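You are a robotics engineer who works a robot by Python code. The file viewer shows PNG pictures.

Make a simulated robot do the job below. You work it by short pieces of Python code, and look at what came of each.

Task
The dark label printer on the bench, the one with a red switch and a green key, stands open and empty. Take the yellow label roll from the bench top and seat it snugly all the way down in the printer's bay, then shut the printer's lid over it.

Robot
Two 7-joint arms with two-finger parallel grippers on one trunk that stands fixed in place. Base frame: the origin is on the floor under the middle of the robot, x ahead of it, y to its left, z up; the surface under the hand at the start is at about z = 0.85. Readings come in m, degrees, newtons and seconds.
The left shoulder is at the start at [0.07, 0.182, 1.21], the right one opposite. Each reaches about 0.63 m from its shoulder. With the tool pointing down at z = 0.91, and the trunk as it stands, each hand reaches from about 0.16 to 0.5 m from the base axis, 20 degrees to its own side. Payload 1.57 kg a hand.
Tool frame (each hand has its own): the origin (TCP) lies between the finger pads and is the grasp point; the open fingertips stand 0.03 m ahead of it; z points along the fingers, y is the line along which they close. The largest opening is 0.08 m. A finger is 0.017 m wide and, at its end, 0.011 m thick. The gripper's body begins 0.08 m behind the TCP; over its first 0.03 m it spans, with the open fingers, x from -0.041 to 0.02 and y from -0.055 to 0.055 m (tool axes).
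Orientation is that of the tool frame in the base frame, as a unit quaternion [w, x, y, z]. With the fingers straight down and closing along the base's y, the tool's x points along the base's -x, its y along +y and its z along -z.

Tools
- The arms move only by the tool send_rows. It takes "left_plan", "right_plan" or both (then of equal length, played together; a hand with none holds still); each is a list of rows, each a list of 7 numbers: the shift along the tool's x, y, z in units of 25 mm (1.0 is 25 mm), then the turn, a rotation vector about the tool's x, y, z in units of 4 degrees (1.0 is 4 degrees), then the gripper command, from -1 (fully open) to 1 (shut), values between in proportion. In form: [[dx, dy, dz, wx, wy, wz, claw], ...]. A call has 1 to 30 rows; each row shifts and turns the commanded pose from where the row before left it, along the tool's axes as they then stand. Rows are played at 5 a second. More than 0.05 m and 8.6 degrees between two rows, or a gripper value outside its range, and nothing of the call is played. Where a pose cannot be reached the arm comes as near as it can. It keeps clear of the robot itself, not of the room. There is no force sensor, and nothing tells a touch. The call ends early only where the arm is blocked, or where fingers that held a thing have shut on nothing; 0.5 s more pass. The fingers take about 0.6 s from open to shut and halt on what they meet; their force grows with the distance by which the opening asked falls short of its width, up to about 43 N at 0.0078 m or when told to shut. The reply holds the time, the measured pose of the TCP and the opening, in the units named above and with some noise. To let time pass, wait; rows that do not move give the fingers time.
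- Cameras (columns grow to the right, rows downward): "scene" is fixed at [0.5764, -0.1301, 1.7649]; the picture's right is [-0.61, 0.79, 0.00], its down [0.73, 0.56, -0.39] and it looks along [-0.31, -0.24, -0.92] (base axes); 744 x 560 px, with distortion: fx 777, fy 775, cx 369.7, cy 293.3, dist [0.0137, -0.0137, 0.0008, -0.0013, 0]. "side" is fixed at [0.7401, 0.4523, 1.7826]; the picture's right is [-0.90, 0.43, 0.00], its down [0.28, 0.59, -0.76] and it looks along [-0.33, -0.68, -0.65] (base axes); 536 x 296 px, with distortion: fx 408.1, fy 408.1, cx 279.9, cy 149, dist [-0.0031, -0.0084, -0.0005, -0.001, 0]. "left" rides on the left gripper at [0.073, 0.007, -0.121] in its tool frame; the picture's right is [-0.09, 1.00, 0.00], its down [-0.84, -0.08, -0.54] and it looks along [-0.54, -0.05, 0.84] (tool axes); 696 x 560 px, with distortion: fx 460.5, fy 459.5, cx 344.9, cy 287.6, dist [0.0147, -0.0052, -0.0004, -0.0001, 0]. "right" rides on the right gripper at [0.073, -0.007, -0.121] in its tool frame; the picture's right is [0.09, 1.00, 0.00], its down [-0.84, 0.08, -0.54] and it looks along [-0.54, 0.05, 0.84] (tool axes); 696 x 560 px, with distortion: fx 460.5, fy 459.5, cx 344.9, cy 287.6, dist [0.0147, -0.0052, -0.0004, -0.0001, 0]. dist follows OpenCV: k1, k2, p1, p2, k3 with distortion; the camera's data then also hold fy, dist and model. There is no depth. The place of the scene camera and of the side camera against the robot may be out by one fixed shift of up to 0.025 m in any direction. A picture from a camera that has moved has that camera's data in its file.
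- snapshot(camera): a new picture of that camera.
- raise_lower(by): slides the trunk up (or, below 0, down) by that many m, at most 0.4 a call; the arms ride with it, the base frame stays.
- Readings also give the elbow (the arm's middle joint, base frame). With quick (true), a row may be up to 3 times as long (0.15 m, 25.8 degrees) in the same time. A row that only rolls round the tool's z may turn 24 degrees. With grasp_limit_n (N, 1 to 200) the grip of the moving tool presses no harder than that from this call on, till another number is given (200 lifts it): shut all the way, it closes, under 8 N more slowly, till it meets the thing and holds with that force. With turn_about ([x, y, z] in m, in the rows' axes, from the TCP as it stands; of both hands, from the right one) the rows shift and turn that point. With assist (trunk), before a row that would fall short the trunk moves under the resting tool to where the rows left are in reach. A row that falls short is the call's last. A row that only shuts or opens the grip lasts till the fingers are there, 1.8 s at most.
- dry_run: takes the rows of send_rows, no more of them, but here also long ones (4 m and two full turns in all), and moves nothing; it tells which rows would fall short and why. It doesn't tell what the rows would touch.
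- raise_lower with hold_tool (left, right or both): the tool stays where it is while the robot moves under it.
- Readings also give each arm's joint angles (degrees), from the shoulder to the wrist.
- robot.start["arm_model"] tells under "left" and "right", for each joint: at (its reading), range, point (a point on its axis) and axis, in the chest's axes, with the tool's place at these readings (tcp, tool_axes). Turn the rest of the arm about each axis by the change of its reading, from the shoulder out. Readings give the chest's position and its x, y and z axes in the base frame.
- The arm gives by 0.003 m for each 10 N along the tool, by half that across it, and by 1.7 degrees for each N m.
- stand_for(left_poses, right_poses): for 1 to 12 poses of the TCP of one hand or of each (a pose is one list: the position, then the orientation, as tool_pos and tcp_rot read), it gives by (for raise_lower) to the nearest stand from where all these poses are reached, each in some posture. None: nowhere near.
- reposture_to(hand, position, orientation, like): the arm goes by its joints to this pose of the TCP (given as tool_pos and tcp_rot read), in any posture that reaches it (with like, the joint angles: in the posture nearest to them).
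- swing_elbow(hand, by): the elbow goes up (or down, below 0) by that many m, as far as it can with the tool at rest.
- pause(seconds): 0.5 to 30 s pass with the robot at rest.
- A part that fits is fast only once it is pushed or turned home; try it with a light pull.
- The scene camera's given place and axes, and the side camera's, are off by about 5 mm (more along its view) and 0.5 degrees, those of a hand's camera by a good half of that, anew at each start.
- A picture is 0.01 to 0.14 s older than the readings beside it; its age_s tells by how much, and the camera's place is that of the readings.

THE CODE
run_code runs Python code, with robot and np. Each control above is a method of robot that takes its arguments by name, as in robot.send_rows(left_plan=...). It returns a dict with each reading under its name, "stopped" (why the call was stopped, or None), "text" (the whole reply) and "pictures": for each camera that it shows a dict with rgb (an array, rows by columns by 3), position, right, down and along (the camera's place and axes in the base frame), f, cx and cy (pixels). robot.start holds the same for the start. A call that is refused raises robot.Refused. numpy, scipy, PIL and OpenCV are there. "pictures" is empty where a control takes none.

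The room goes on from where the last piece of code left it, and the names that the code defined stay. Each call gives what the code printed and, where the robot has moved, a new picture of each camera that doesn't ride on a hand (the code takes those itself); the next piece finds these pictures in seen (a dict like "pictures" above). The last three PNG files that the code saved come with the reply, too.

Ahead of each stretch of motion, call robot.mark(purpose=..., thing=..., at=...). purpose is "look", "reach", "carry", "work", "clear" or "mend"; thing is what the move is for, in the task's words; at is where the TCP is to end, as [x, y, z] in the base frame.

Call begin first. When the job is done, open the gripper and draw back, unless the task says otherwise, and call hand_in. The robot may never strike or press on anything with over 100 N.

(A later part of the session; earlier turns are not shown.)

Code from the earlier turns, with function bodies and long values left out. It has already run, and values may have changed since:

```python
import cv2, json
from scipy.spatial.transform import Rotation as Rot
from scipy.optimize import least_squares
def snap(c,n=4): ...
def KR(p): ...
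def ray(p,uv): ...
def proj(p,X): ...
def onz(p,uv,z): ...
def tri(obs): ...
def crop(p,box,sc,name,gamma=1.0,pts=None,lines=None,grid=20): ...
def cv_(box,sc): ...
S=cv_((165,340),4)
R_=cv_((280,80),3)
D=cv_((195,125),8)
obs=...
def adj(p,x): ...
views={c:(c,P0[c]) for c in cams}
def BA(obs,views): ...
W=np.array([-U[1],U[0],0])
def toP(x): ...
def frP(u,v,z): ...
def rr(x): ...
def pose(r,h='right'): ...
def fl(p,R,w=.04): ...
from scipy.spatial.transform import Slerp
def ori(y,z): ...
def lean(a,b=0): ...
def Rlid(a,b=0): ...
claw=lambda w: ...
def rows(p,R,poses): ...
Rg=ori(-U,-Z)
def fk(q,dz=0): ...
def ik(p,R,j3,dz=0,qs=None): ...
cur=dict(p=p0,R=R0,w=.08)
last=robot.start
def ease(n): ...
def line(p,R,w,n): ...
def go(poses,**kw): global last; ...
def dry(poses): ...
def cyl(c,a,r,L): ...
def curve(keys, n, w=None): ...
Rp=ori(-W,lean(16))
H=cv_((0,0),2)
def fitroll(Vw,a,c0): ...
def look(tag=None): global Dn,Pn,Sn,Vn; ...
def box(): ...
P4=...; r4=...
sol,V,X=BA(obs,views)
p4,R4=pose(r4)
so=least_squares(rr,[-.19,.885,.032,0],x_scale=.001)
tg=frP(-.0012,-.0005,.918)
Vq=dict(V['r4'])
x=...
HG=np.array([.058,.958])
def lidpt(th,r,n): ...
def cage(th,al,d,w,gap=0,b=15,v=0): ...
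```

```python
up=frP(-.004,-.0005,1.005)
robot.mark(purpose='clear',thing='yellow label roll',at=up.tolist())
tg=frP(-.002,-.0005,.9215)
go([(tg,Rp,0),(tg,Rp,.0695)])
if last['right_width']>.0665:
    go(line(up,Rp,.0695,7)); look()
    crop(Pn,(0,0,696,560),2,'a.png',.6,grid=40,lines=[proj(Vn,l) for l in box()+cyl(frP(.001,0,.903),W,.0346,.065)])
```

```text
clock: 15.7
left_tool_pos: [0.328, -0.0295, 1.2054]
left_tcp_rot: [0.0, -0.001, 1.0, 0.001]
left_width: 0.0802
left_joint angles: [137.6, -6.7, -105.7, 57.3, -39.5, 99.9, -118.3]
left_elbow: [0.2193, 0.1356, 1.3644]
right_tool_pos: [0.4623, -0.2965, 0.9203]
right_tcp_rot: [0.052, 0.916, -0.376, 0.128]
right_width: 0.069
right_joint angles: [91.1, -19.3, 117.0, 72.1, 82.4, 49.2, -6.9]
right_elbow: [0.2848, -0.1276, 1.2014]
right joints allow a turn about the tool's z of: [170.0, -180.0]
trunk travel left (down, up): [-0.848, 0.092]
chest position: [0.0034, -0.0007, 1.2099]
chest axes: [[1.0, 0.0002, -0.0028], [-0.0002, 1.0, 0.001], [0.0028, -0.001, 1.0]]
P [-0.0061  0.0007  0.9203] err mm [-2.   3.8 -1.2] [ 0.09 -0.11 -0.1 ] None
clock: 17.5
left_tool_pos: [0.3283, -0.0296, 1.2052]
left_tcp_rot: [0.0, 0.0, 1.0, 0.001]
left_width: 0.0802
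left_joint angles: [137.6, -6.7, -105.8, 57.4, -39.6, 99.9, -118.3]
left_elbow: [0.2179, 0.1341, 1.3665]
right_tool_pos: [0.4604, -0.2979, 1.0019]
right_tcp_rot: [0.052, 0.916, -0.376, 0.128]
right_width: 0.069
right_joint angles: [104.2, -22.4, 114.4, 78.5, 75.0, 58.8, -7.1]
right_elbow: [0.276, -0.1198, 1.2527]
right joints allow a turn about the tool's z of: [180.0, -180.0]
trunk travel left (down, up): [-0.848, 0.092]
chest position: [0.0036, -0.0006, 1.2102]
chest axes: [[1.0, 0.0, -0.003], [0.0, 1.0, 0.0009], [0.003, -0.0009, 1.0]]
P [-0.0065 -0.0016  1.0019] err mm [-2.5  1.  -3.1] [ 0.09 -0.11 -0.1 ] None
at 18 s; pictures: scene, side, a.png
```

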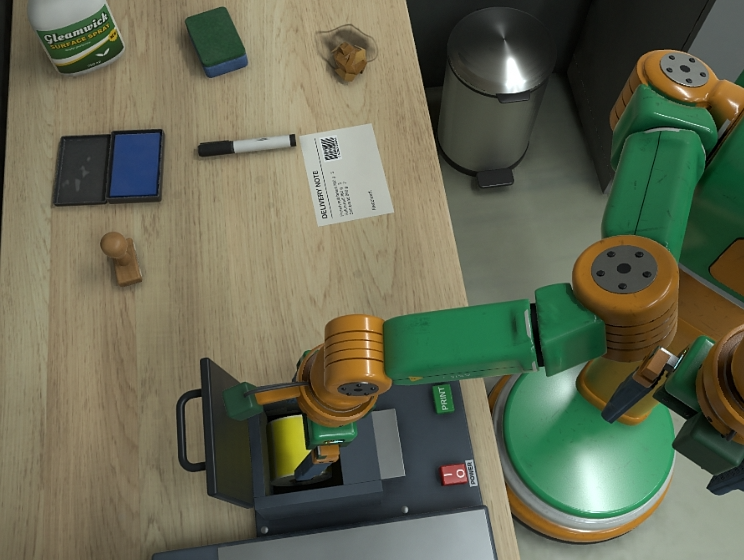

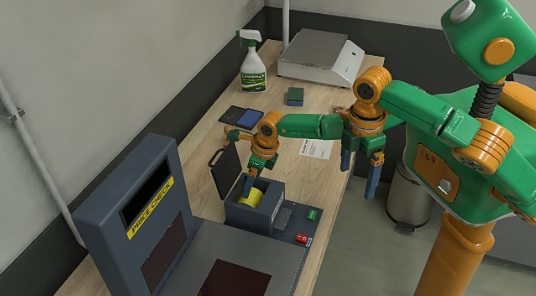

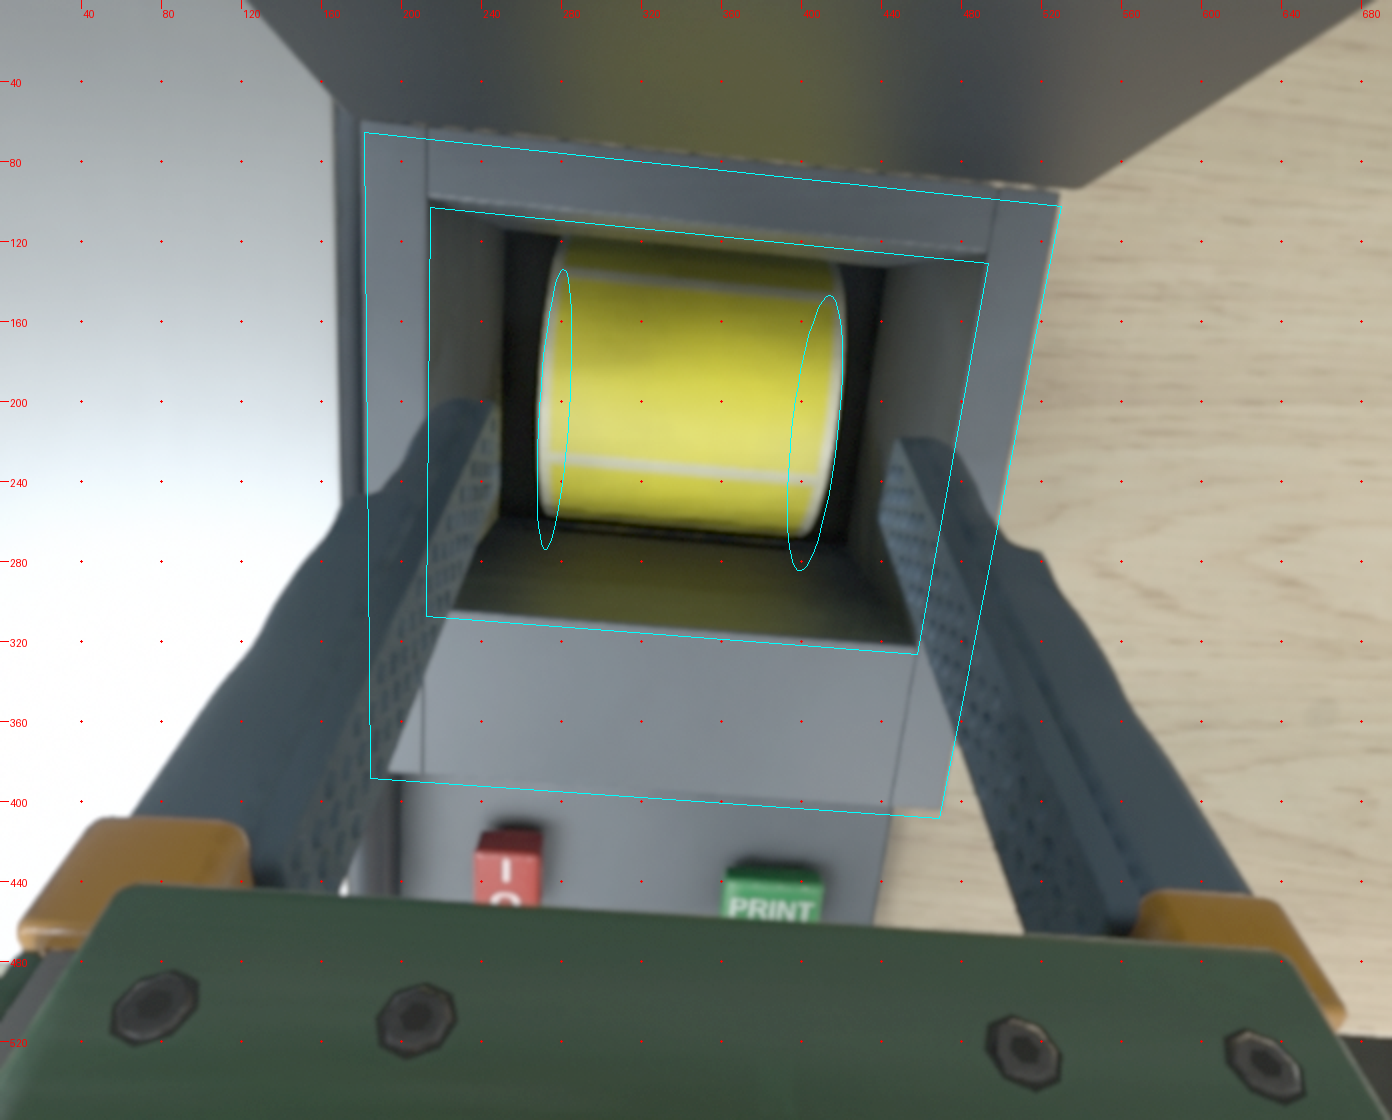

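```python
cur['p'],cur['R']=pose(last)
hv=cage(100,20,-.030,.062,.007,10)
sl=Slerp([0,1],Rot.concatenate([cur['R'],hv[1]]))
ps=curve([(.35,frP(-.003,-.002,1.075),sl(.33),.0695),(.7,frP(.025,-.002,1.11),sl(.75),.062),(1,*hv)],17)
ps=[(p,R,.062) for p,R,w in ps]
for p,R,w in ps[3::2]: print(toP(p),toP(p+R.apply([0,-w/2-.011,.03])),toP(p+R.apply([0,-w/2,.03])))
d=robot.dry_run(right_plan=rows(cur['p'],cur['R'],ps))['text'];print(d)
def lidlines(th):
    f=lambda r,n,v:frP(lidpt(th,r,n)[0],v,lidpt(th,r,n)[1])
    Ls=[np.array([f(.006,n,-.0645),f(.1134,n,-.0645),f(.1134,n,.0645),f(.006,n,.0645),f(.006,n,-.0645)]) for n in(-.004,.004)]
    Ls.append(np.array([f(.1013,.004,-.034),f(.1013,.0303,-.034),f(.1013,.0303,.034),f(.1013,.004,.034)]))
    return Ls
if 'fall short' not in d:
    robot.mark(purpose='reach',thing="printer's lid",at=cage(100,20,.012,.062,.007,10)[0].tolist())
    go(ps); look(); P5=Pn
    crop(Pn,(0,0,696,560),2,'a.png',.6,grid=40,lines=[proj(Vn,l) for l in box()+lidlines(100)])
    crop(Sn,(150,300,400,530),5,'b.png',0.6,grid=10,lines=[proj(V['scene'],l) for l in lidlines(100)+fl(*pose(last),w=.031)])
```

```text
[-0.0056 -0.0019  1.0416] [0.0116 0.0399 1.0167] [0.0092 0.0292 1.0156]
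[-0.0038 -0.002   1.068 ] [0.0209 0.0377 1.0461] [0.0165 0.0277 1.0442]
[ 0.002  -0.002   1.0901] [0.0359 0.0323 1.0718] [0.0292 0.0241 1.0691]
[ 0.0167 -0.002   1.1073] [0.0588 0.0236 1.0919] [0.05   0.0179 1.0884]
[ 0.0328 -0.002   1.1099] [0.0795 0.015  1.096 ] [0.0696 0.0118 1.0922]
[ 0.0494 -0.0023  1.108 ] [0.0981 0.0085 1.0946] [0.0879 0.007  1.0908]
[ 0.0623 -0.0025  1.1042] [0.1117 0.0038 1.0909] [0.1014 0.0035 1.0871]
every row is in reach
Traceback (most recent call last):
  File "code19", line 16, in <module>
    go(ps); look(); P5=Pn
    ~~^^^^
  File "code10", line 10, in go
    r=robot.send_rows(right_plan=rows(cur['p'],cur['R'],poses),**kw); last=r
Refused: row 8 steps farther than a row can; nothing moved
at 18 s; pictures: scene, side
```

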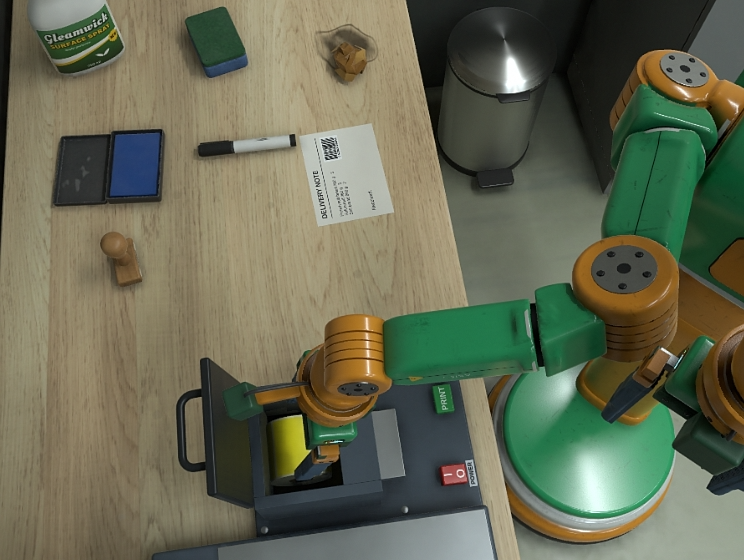

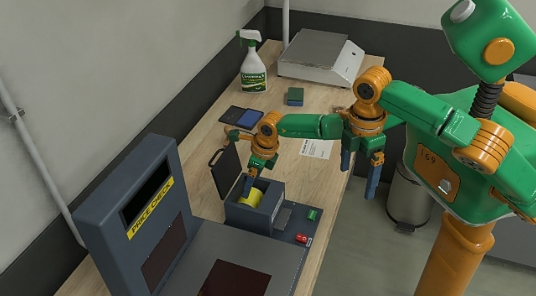

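```python
ps=curve([(.35,frP(-.003,-.002,1.075),sl(.35),.0695),(.7,frP(.025,-.002,1.11),sl(.7),.062),(1,*hv)],18)
ps=[(p,R,.062) for p,R,w in ps]
robot.mark(purpose='reach',thing="printer's lid",at=cage(100,20,.012,.062,.007,10)[0].tolist())
go(ps); look(); P5=Pn
crop(Pn,(0,0,696,560),2,'a.png',.6,grid=40,lines=[proj(Vn,l) for l in box()+lidlines(100)])
crop(Sn,(150,300,400,530),5,'b.png',0.6,grid=10,lines=[proj(V['scene'],l) for l in lidlines(100)+fl(*pose(last),w=.031)])
```

```text
clock: 21.6
left_tool_pos: [0.3285, -0.0297, 1.2053]
left_tcp_rot: [0.0, 0.0, 1.0, 0.001]
left_width: 0.0802
left_joint angles: [137.6, -6.5, -105.8, 57.6, -39.6, 99.8, -118.2]
left_elbow: [0.2198, 0.1351, 1.3653]
right_tool_pos: [0.5125, -0.3486, 1.1034]
right_tcp_rot: [0.143, -0.392, 0.9, -0.127]
right_width: 0.0614
right_joint angles: [109.2, -2.9, 102.2, 50.2, 78.8, 74.4, 85.8]
right_elbow: [0.2815, -0.1936, 1.2756]
right joints allow a turn about the tool's z of: [80.0, -260.0]
trunk travel left (down, up): [-0.848, 0.092]
chest position: [0.0038, -0.0012, 1.2102]
chest axes: [[1.0, 0.0, -0.0032], [0.0, 1.0, 0.0014], [0.0032, -0.0014, 1.0]]
P [ 0.0662 -0.0009  1.1034] err mm [1.4 0.9 0.6] [-0.1  0.3 -0.1] None
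at 22 s; pictures: scene, side, a.png, b.png
```

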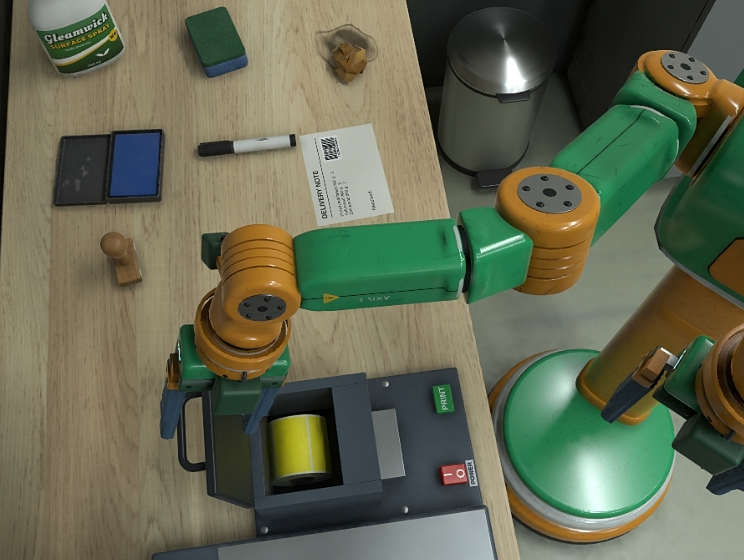

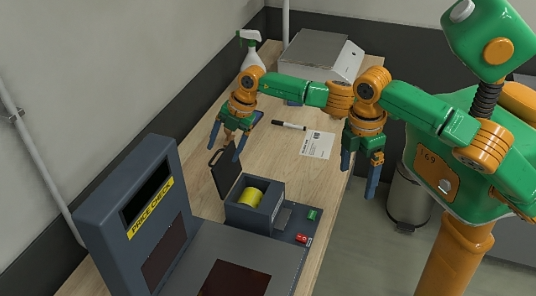

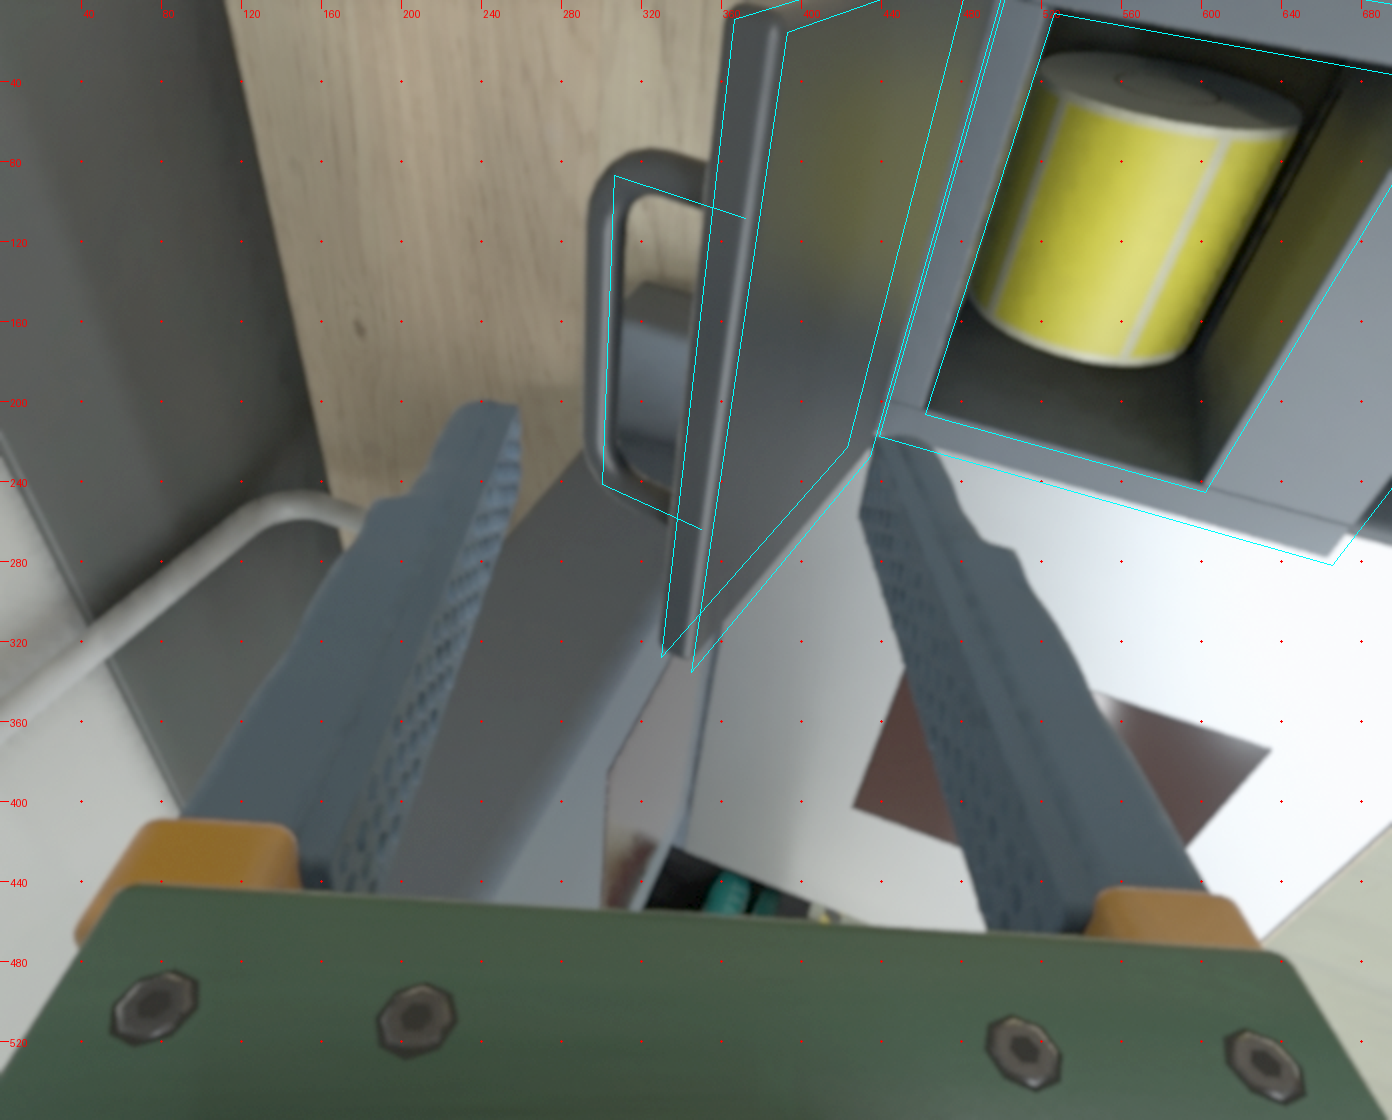

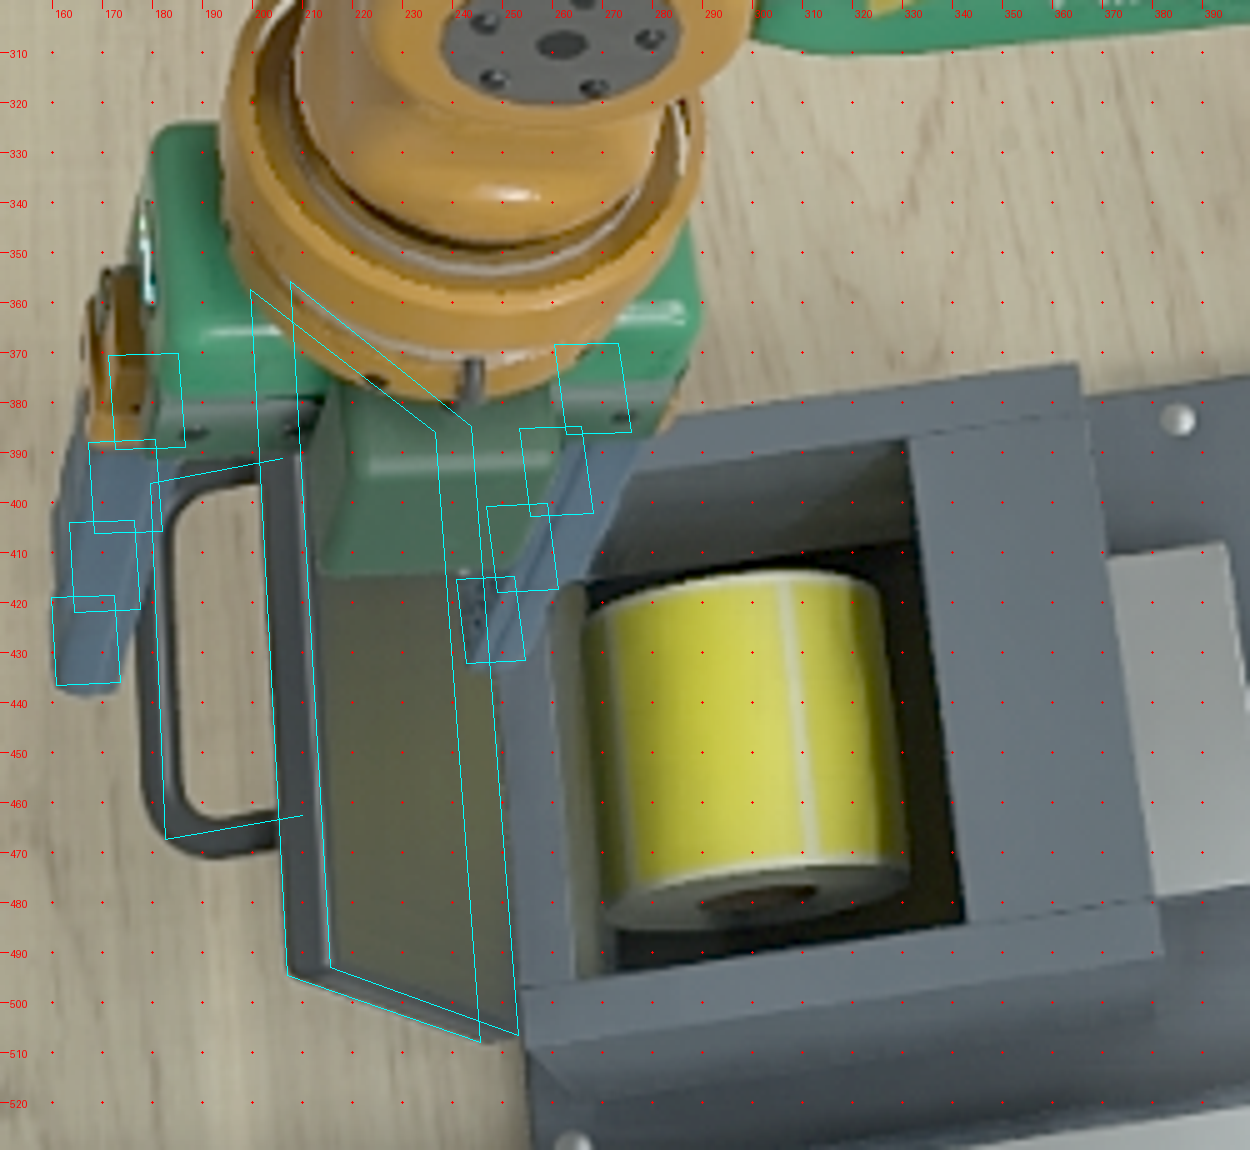

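```python
cur['p']=pose(last)[0]
eg=cage(100,20,.012,.062,.006,10)
go(line(*eg,4))
dof=lambda th: float(np.interp(th,[12,25,40,55,70,100],[.028,.026,.019,.014,.012,.012]))
ps=[]
for t in ease(11):
    th=103.3+(52-103.3)*t
    ps.append(cage(th,20+5*min(1,max(0,(100-th)/88)),dof(th),.062 if th>99 else .054 if th>86 else .046,0,10))
robot.mark(purpose='work',thing="printer's lid",at=ps[-1][0].tolist())
go(ps); look()
crop(Pn,(0,0,696,560),2,'a.png',.6,grid=40,lines=[proj(Vn,l) for l in box()+lidlines(52)])
crop(Sn,(190,330,440,540),5,'b.png',0.6,grid=10,lines=[proj(V['scene'],l) for l in lidlines(52)])
crop(Dn,(195,125,335,255),8,'c.png',0.6,grid=10,lines=[proj(V['side'],l) for l in lidlines(52)])
```

```text
clock: 22.8
left_tool_pos: [0.3285, -0.0298, 1.2053]
left_tcp_rot: [0.0, 0.0, 1.0, 0.001]
left_width: 0.0802
left_joint angles: [137.6, -6.4, -105.8, 57.7, -39.5, 99.8, -118.2]
left_elbow: [0.2198, 0.1351, 1.3653]
right_tool_pos: [0.5198, -0.3611, 1.0645]
right_tcp_rot: [0.143, -0.394, 0.899, -0.127]
right_width: 0.0614
right_joint angles: [103.4, 0.5, 104.1, 46.4, 81.2, 69.5, 85.6]
right_elbow: [0.2837, -0.208, 1.2568]
right joints allow a turn about the tool's z of: [80.0, -260.0]
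trunk travel left (down, up): [-0.848, 0.092]
chest position: [0.0033, -0.0011, 1.2104]
chest axes: [[1.0, 0.0, -0.0032], [0.0, 1.0, 0.0016], [0.0032, -0.0016, 1.0]]
P [ 0.0802 -0.0047  1.0645] err mm [-0.8 -2.1  1.6] [-0.12  0.25 -0.35] None
clock: 25.8
left_tool_pos: [0.3284, -0.0298, 1.2052]
left_tcp_rot: [0.0, 0.0, 1.0, 0.001]
left_width: 0.0802
left_joint angles: [137.6, -6.8, -105.8, 56.9, -39.5, 100.2, -118.4]
left_elbow: [0.2188, 0.1361, 1.3644]
right_tool_pos: [0.46, -0.3011, 1.0633]
right_tcp_rot: [0.153, -0.389, 0.896, -0.148]
right_width: 0.0455
right_joint angles: [128.9, -17.7, 133.5, 93.7, 68.9, 44.2, 70.1]
right_elbow: [0.245, -0.132, 1.3295]
right joints allow a turn about the tool's z of: [70.0, -250.0]
trunk travel left (down, up): [-0.848, 0.092]
chest position: [0.0035, -0.0007, 1.2094]
chest axes: [[1.0, 0.0, -0.0029], [0.0, 1.0, 0.0011], [0.0029, -0.0011, 1.0]]
P [-0.0045 -0.0042  1.0633] err mm [-1.4 -0.8 -0.4] [-0.07  0.19  0.3 ] None
at 26 s; pictures: scene, side, a.png, b.png, c.png
```

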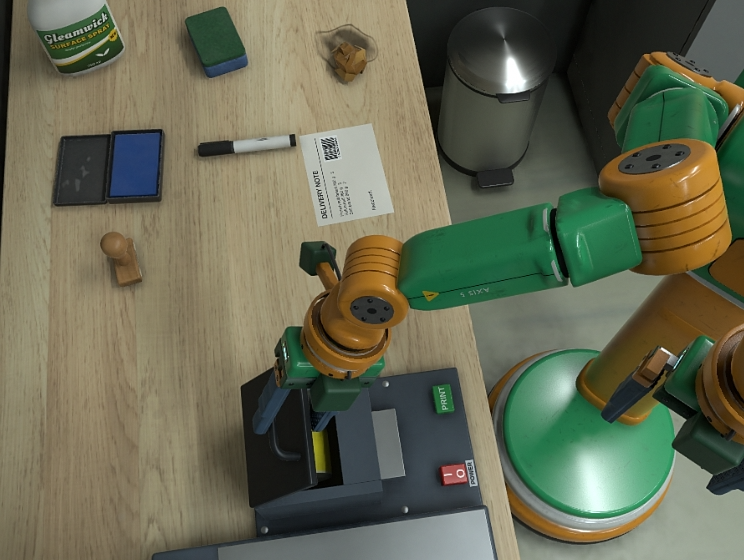

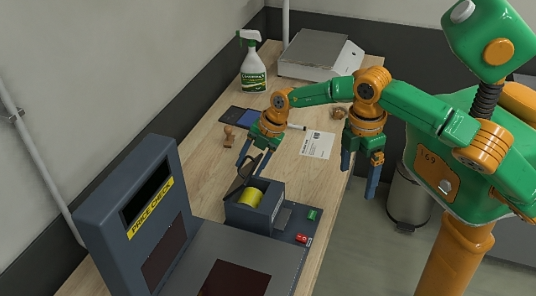

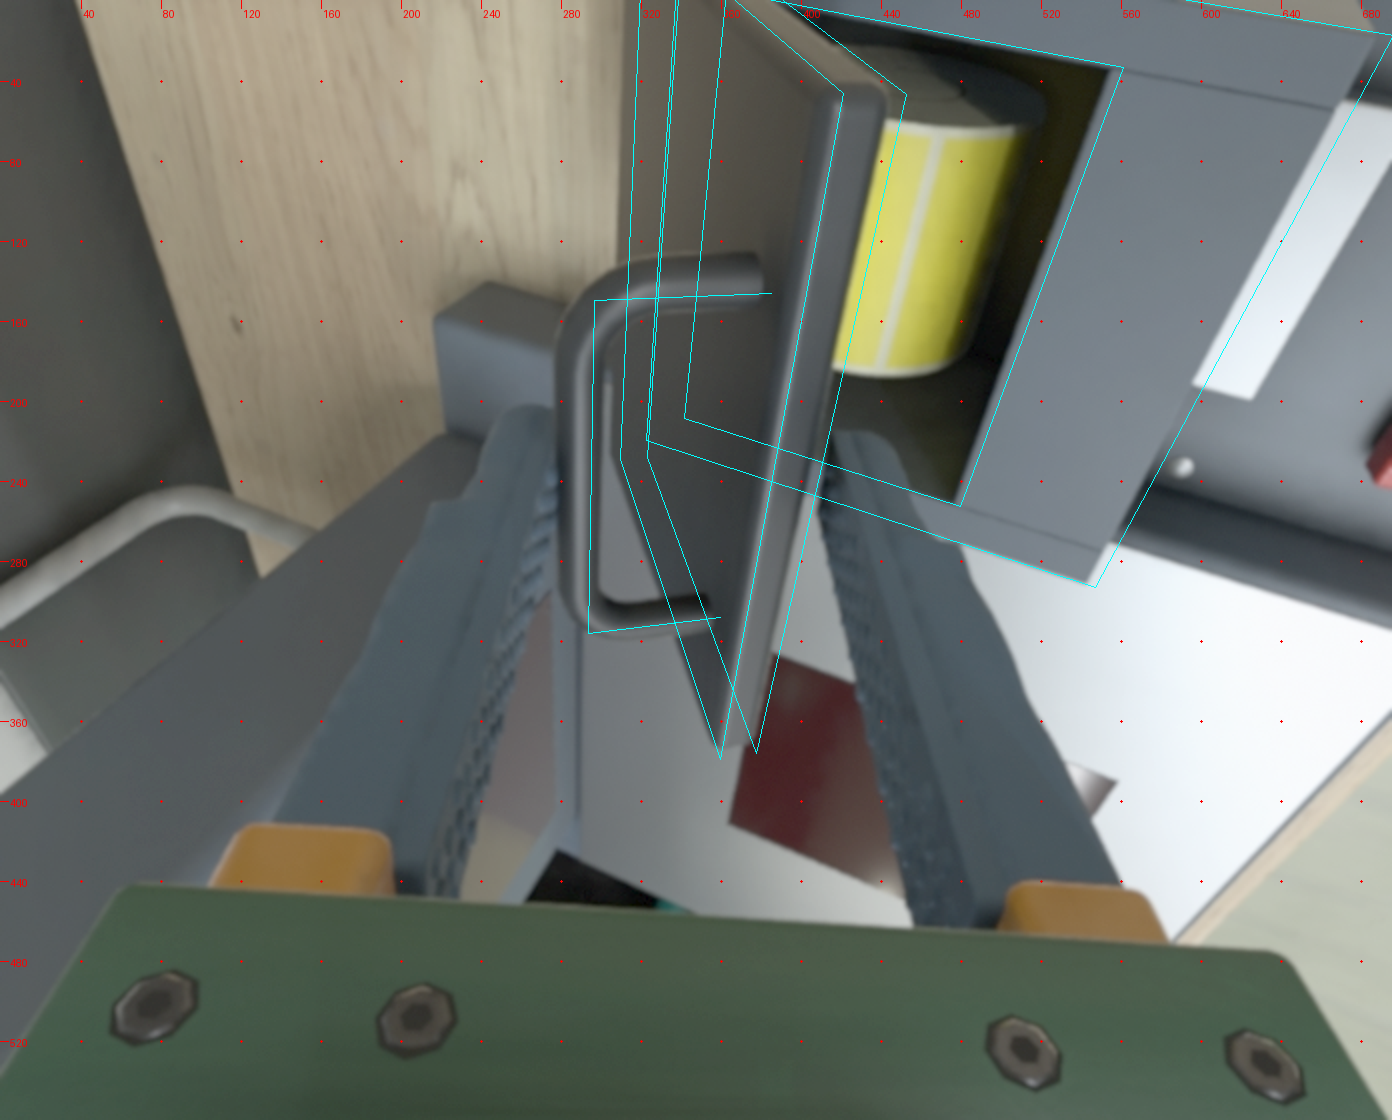

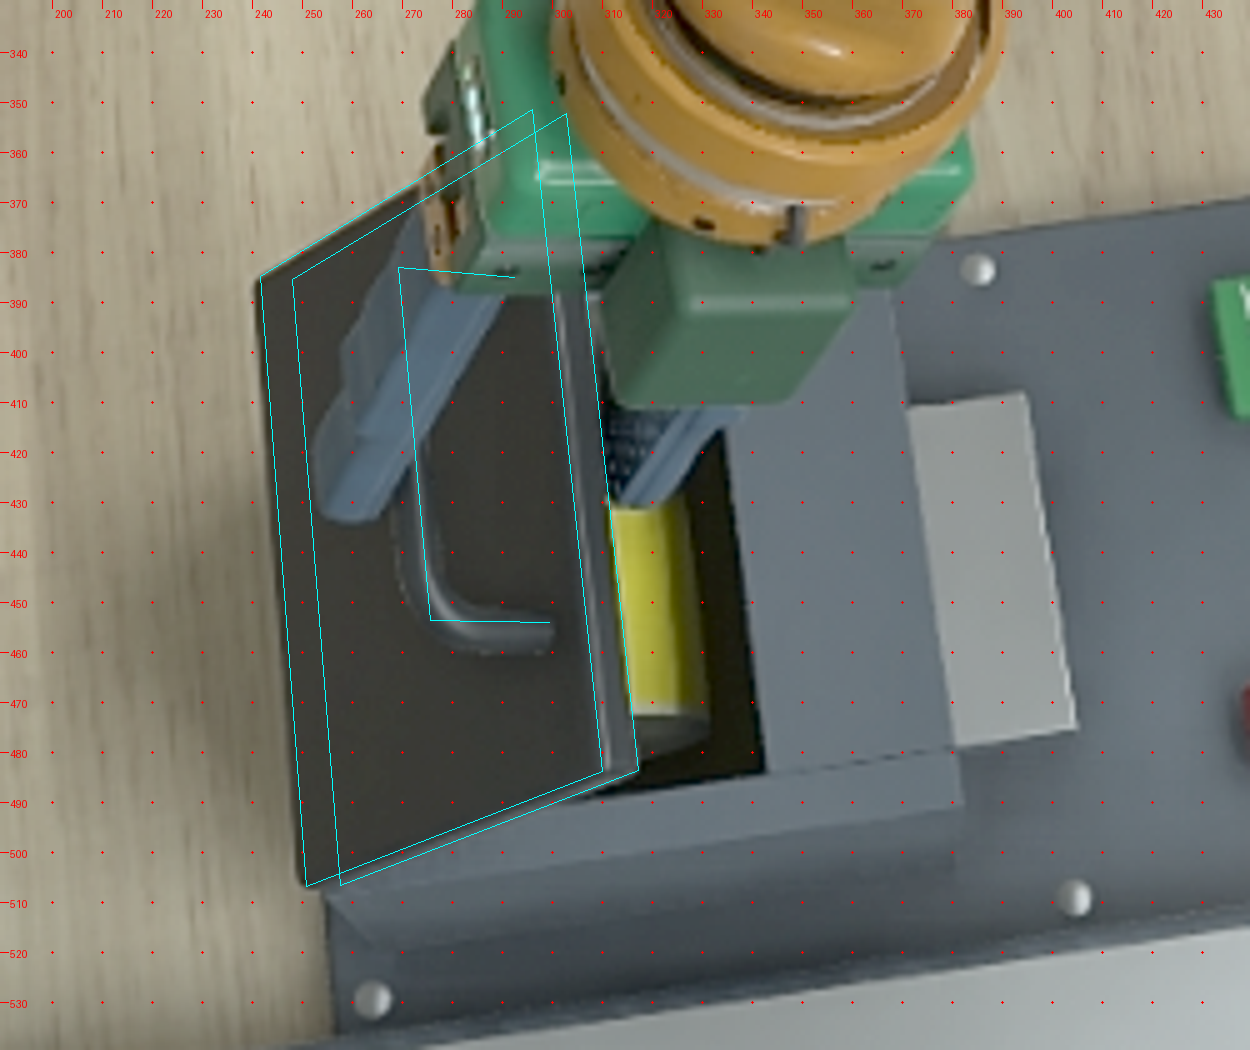

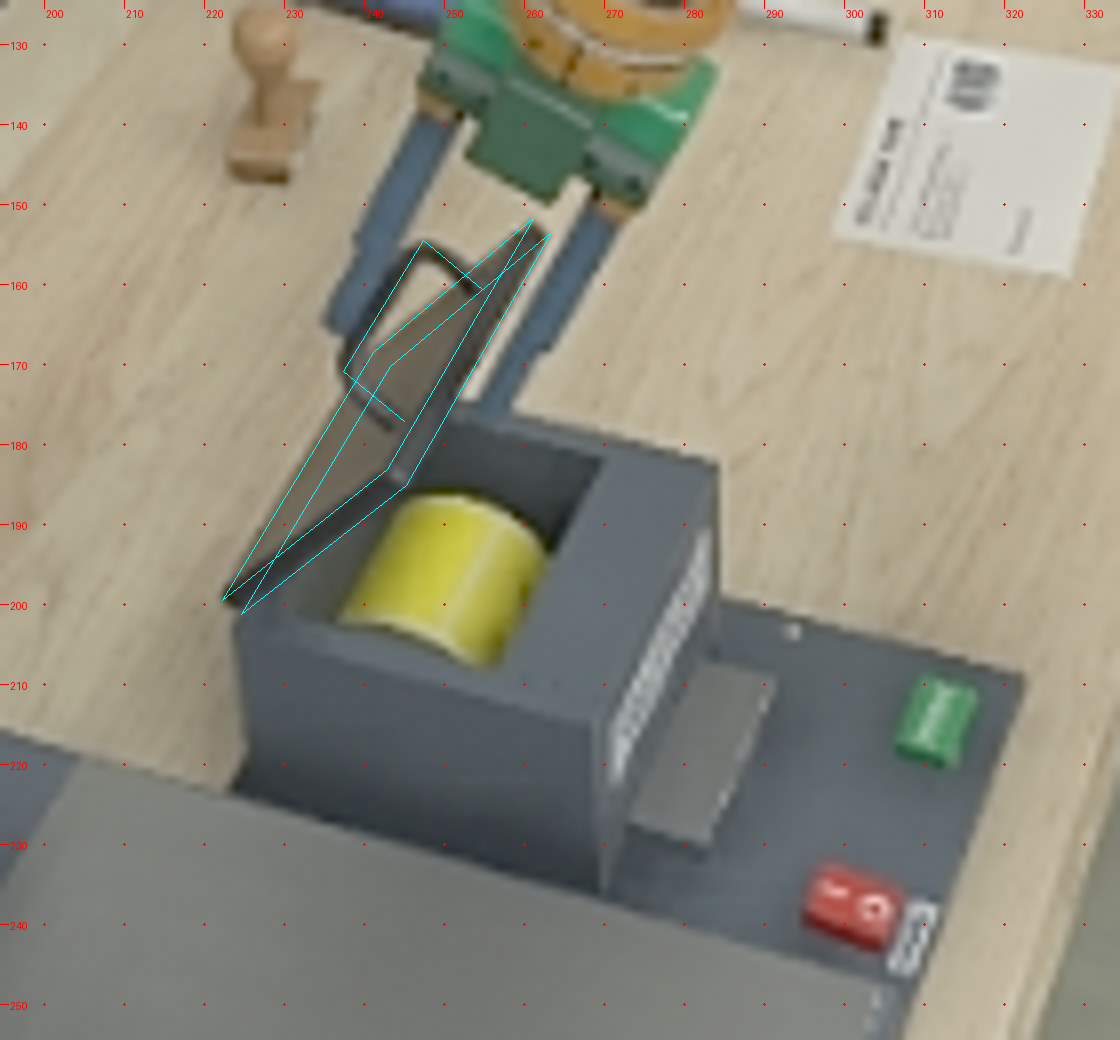

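```python
ps=[]
for t in ease(14):
    th=52*(1-t)
    ps.append(cage(th,float(np.interp(th,[0,15,30,52],[2,12,20,22.7])),float(np.interp(th,[0,5,15,25,40,52],[.029,.027,.026,.025,.019,.015])),.046,float(np.interp(th,[0,8],[.002,0])),10))
d=robot.dry_run(right_plan=rows(cur['p'],cur['R'],ps))['text'];print(d,toP(ps[-1][0]))
if 'fall short' not in d:
    robot.mark(purpose='work',thing="printer's lid",at=ps[-1][0].tolist())
    go(ps); look()
    crop(Pn,(0,0,696,560),2,'a.png',.6,grid=40,lines=[proj(Vn,l) for l in box()[1:]+lidlines(0)])
    crop(Sn,(190,330,440,540),5,'b.png',0.6,grid=10)
    crop(Dn,(195,125,335,255),8,'c.png',0.6,grid=10)
```

```text
every row is in reach [-0.0604 -0.0026  0.9895]
clock: 29.0
left_tool_pos: [0.3287, -0.0298, 1.2054]
left_tcp_rot: [0.0, -0.001, 1.0, 0.0]
left_width: 0.0802
left_joint angles: [137.5, -6.8, -105.8, 56.9, -39.6, 100.1, -118.5]
left_elbow: [0.2178, 0.133, 1.3625]
right_tool_pos: [0.4208, -0.2624, 0.9958]
right_tcp_rot: [0.091, -0.383, 0.919, 0.01]
right_width: 0.0463
right_joint angles: [120.1, -12.1, 137.2, 89.5, 66.2, 55.0, 74.3]
right_elbow: [0.2631, -0.1514, 1.3037]
right joints allow a turn about the tool's z of: [100.0, -250.0]
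trunk travel left (down, up): [-0.848, 0.092]
chest position: [0.0025, -0.0005, 1.2101]
chest axes: [[1.0, 0.0, -0.0019], [0.0, 1.0, 0.0002], [0.0019, -0.0002, 1.0]]
P [-0.0596 -0.0043  0.9958] err mm [-0.6 -1.7  6.3] [ 0.97 -0.08  0.09] None
at 29 s; pictures: scene, side, a.png, b.png, c.png
```

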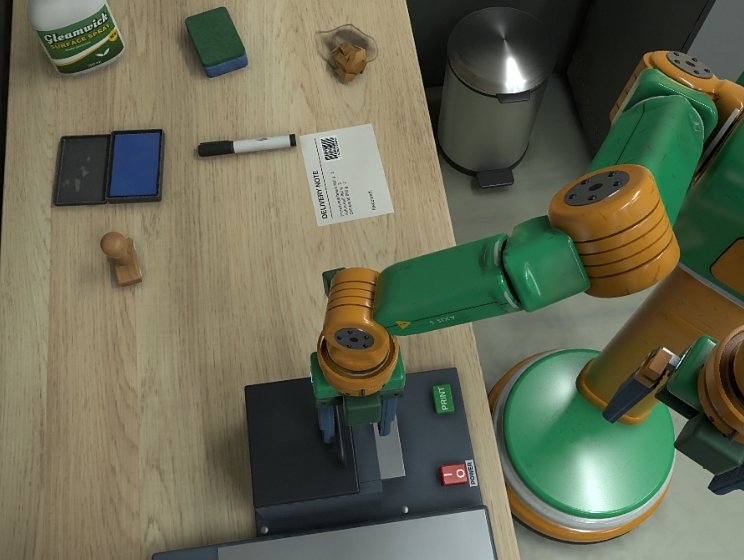

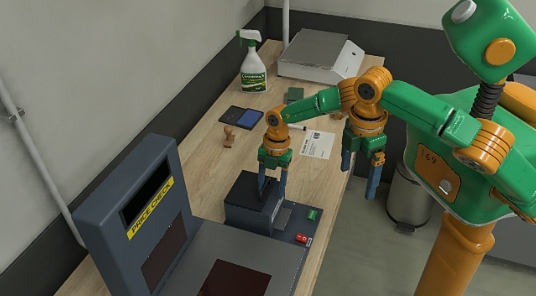

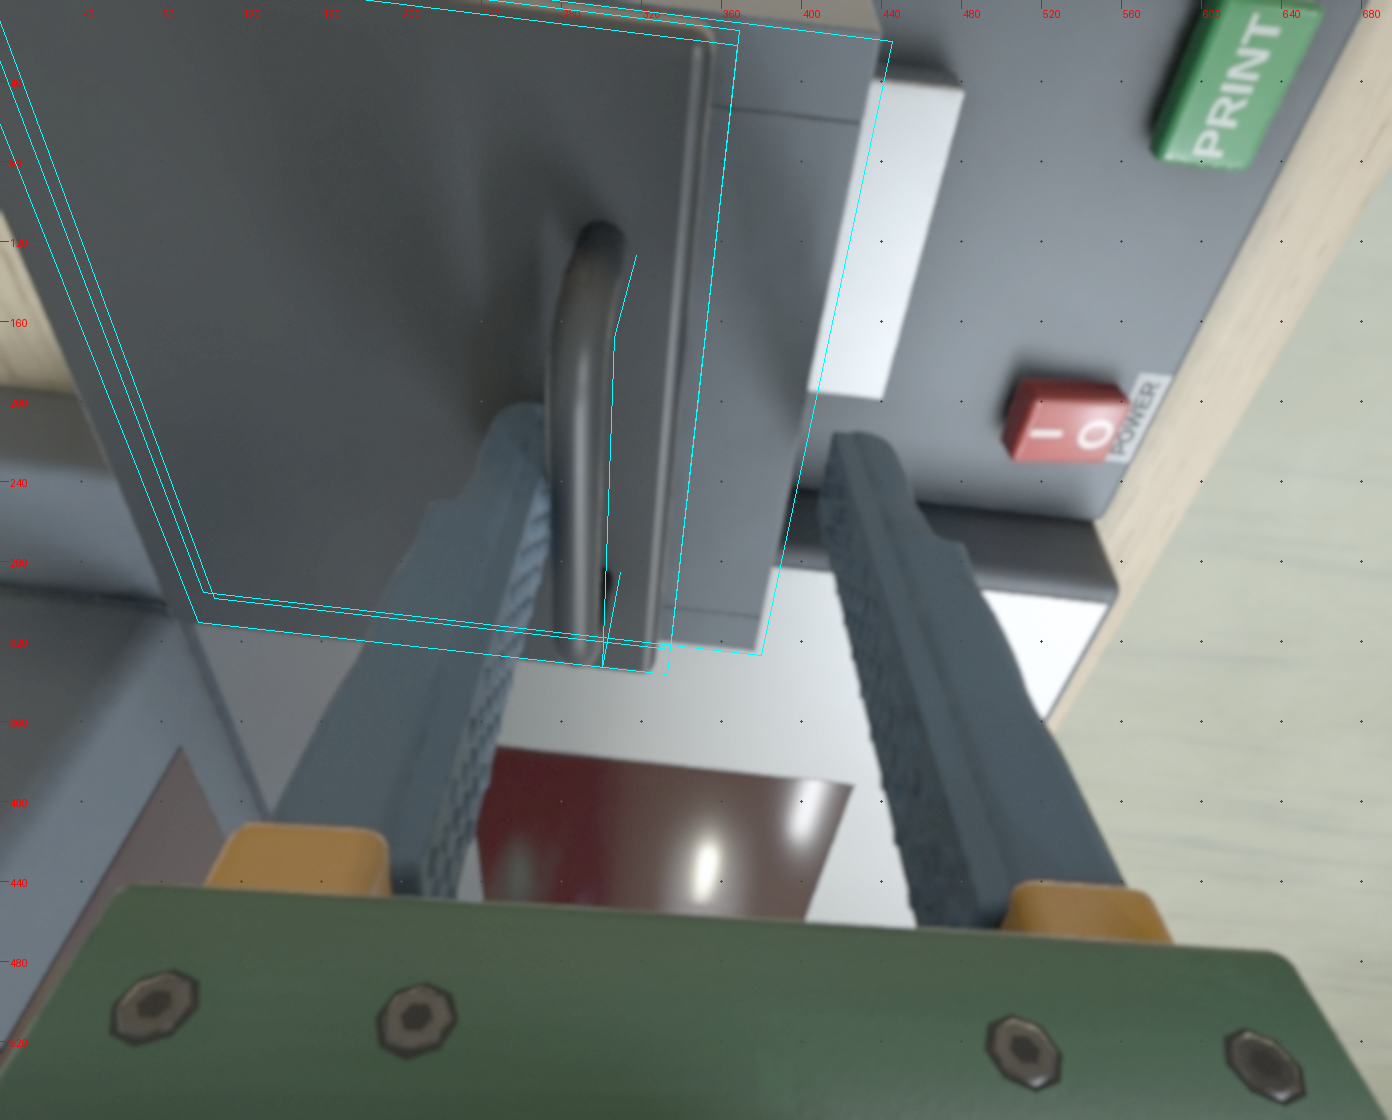

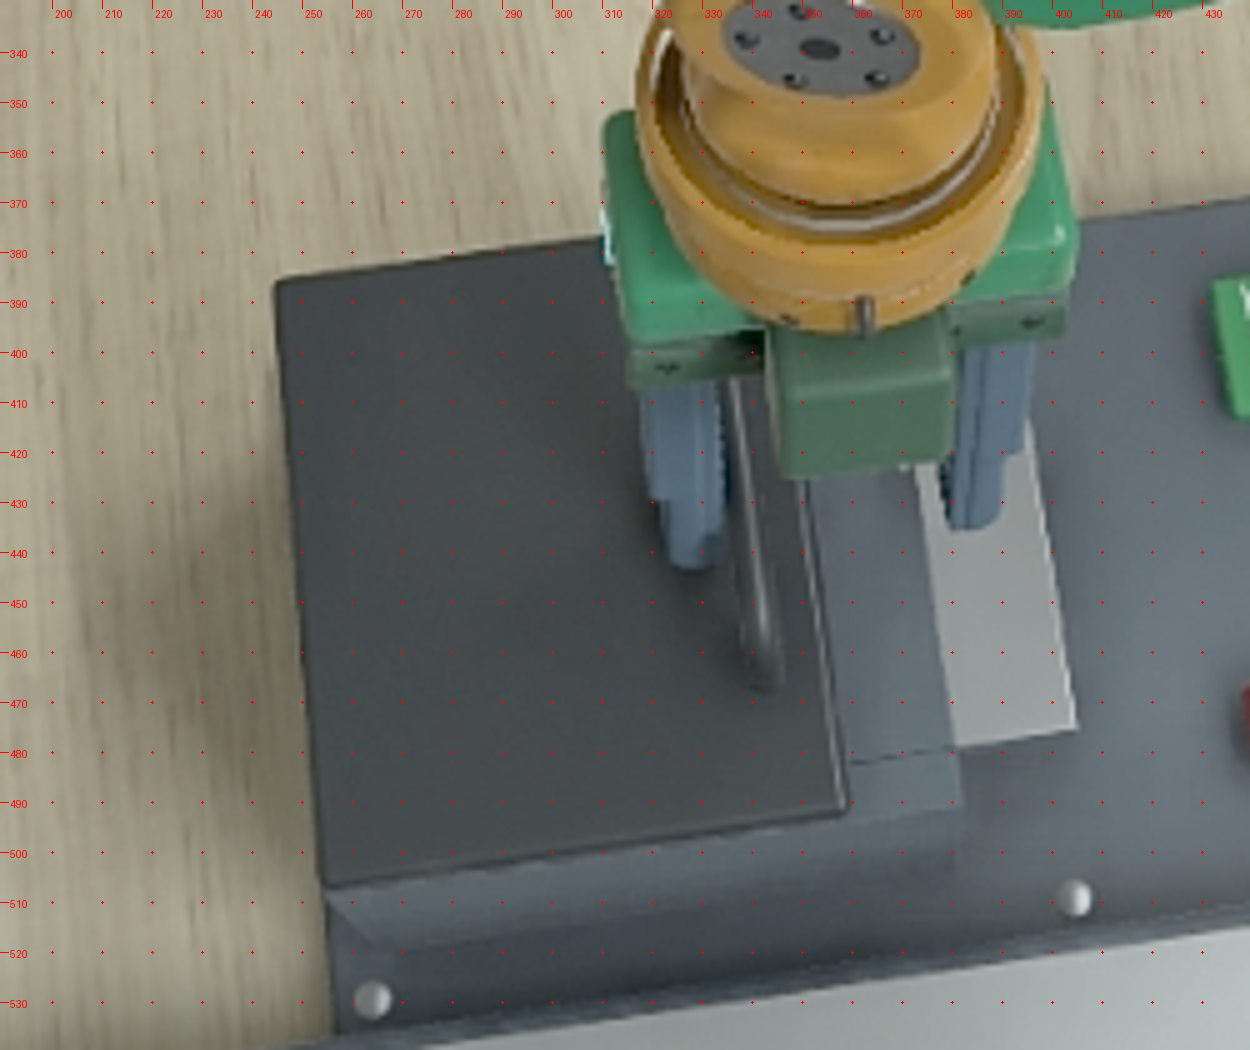

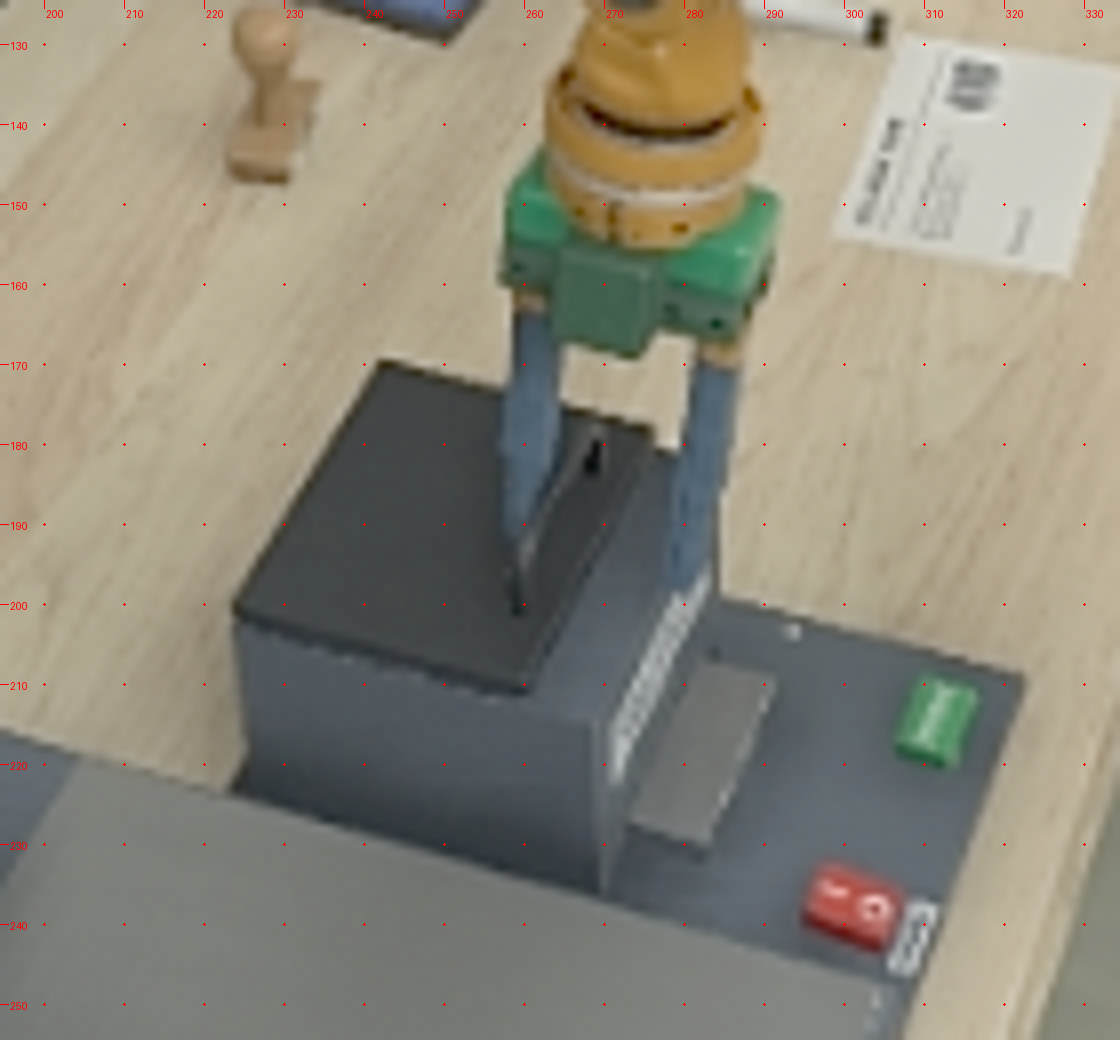

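```python
Sshut,Dshut=Sn,Dn
end=frP(-.09,-.12,1.12)
ps=curve([(.18,frP(-.058,-.003,1.012),cur['R'],.046),(.42,frP(-.059,-.01,1.055),cur['R'],.08),(1,end,Rg,.08)],11)
ps=[(p,R,.046 if i<2 else .08) for i,(p,R,w) in enumerate(ps)]
d=robot.dry_run(right_plan=rows(cur['p'],cur['R'],ps))['text'];print(d)
if 'fall short' not in d:
    robot.mark(purpose='clear',thing="printer's lid",at=end.tolist())
    go(ps); look(); Ln=snap('left')
    crop(Ln,(0,10,300,400),3,'a.png',.6,grid=40)
    crop(Sn,(190,330,490,540),4,'b.png',0.6,grid=10)
    crop(Dn,(195,125,335,255),8,'c.png',0.6,grid=10)
    bx=(235,200,268,216)
    g=lambda p:cv2.cvtColor(p['rgb'],cv2.COLOR_RGB2GRAY)[bx[1]+3:bx[3],bx[0]:bx[2]].astype(np.float32)
    print('lid corner shift px',cv2.findTransformECC(g(Dshut),g(Dn),np.eye(2,3,dtype=np.float32),cv2.MOTION_TRANSLATION)[1][:,2])
```

```text
every row is in reach
clock: 31.8
left_tool_pos: [0.3285, -0.031, 1.2051]
left_tcp_rot: [0.0, 0.0, 1.0, 0.001]
left_width: 0.0802
left_joint angles: [137.4, -6.6, -105.8, 57.4, -39.6, 99.8, -118.4]
left_elbow: [0.2212, 0.1378, 1.3674]
right_tool_pos: [0.3157, -0.3211, 1.1207]
right_tcp_rot: [-0.002, -0.383, 0.924, 0.001]
right_width: 0.0801
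right_joint angles: [140.1, -14.6, 119.1, 99.8, 42.7, 74.5, 69.6]
right_elbow: [0.219, -0.1473, 1.37]
right joints allow a turn about the tool's z of: [120.0, -270.0]
trunk travel left (down, up): [-0.848, 0.092]
chest position: [0.0033, -0.0016, 1.2116]
chest axes: [[1.0, 0.0, -0.0026], [0.0, 1.0, 0.0013], [0.0026, -0.0013, 1.0]]
P [-0.0929 -0.1199  1.1207] err mm [-2.   2.1  0.7] [-0.19  0.17  0.22] None
lid corner shift px [-0.3406  0.0102]
at 32 s; pictures: scene, side, a.png, b.png, c.png
```

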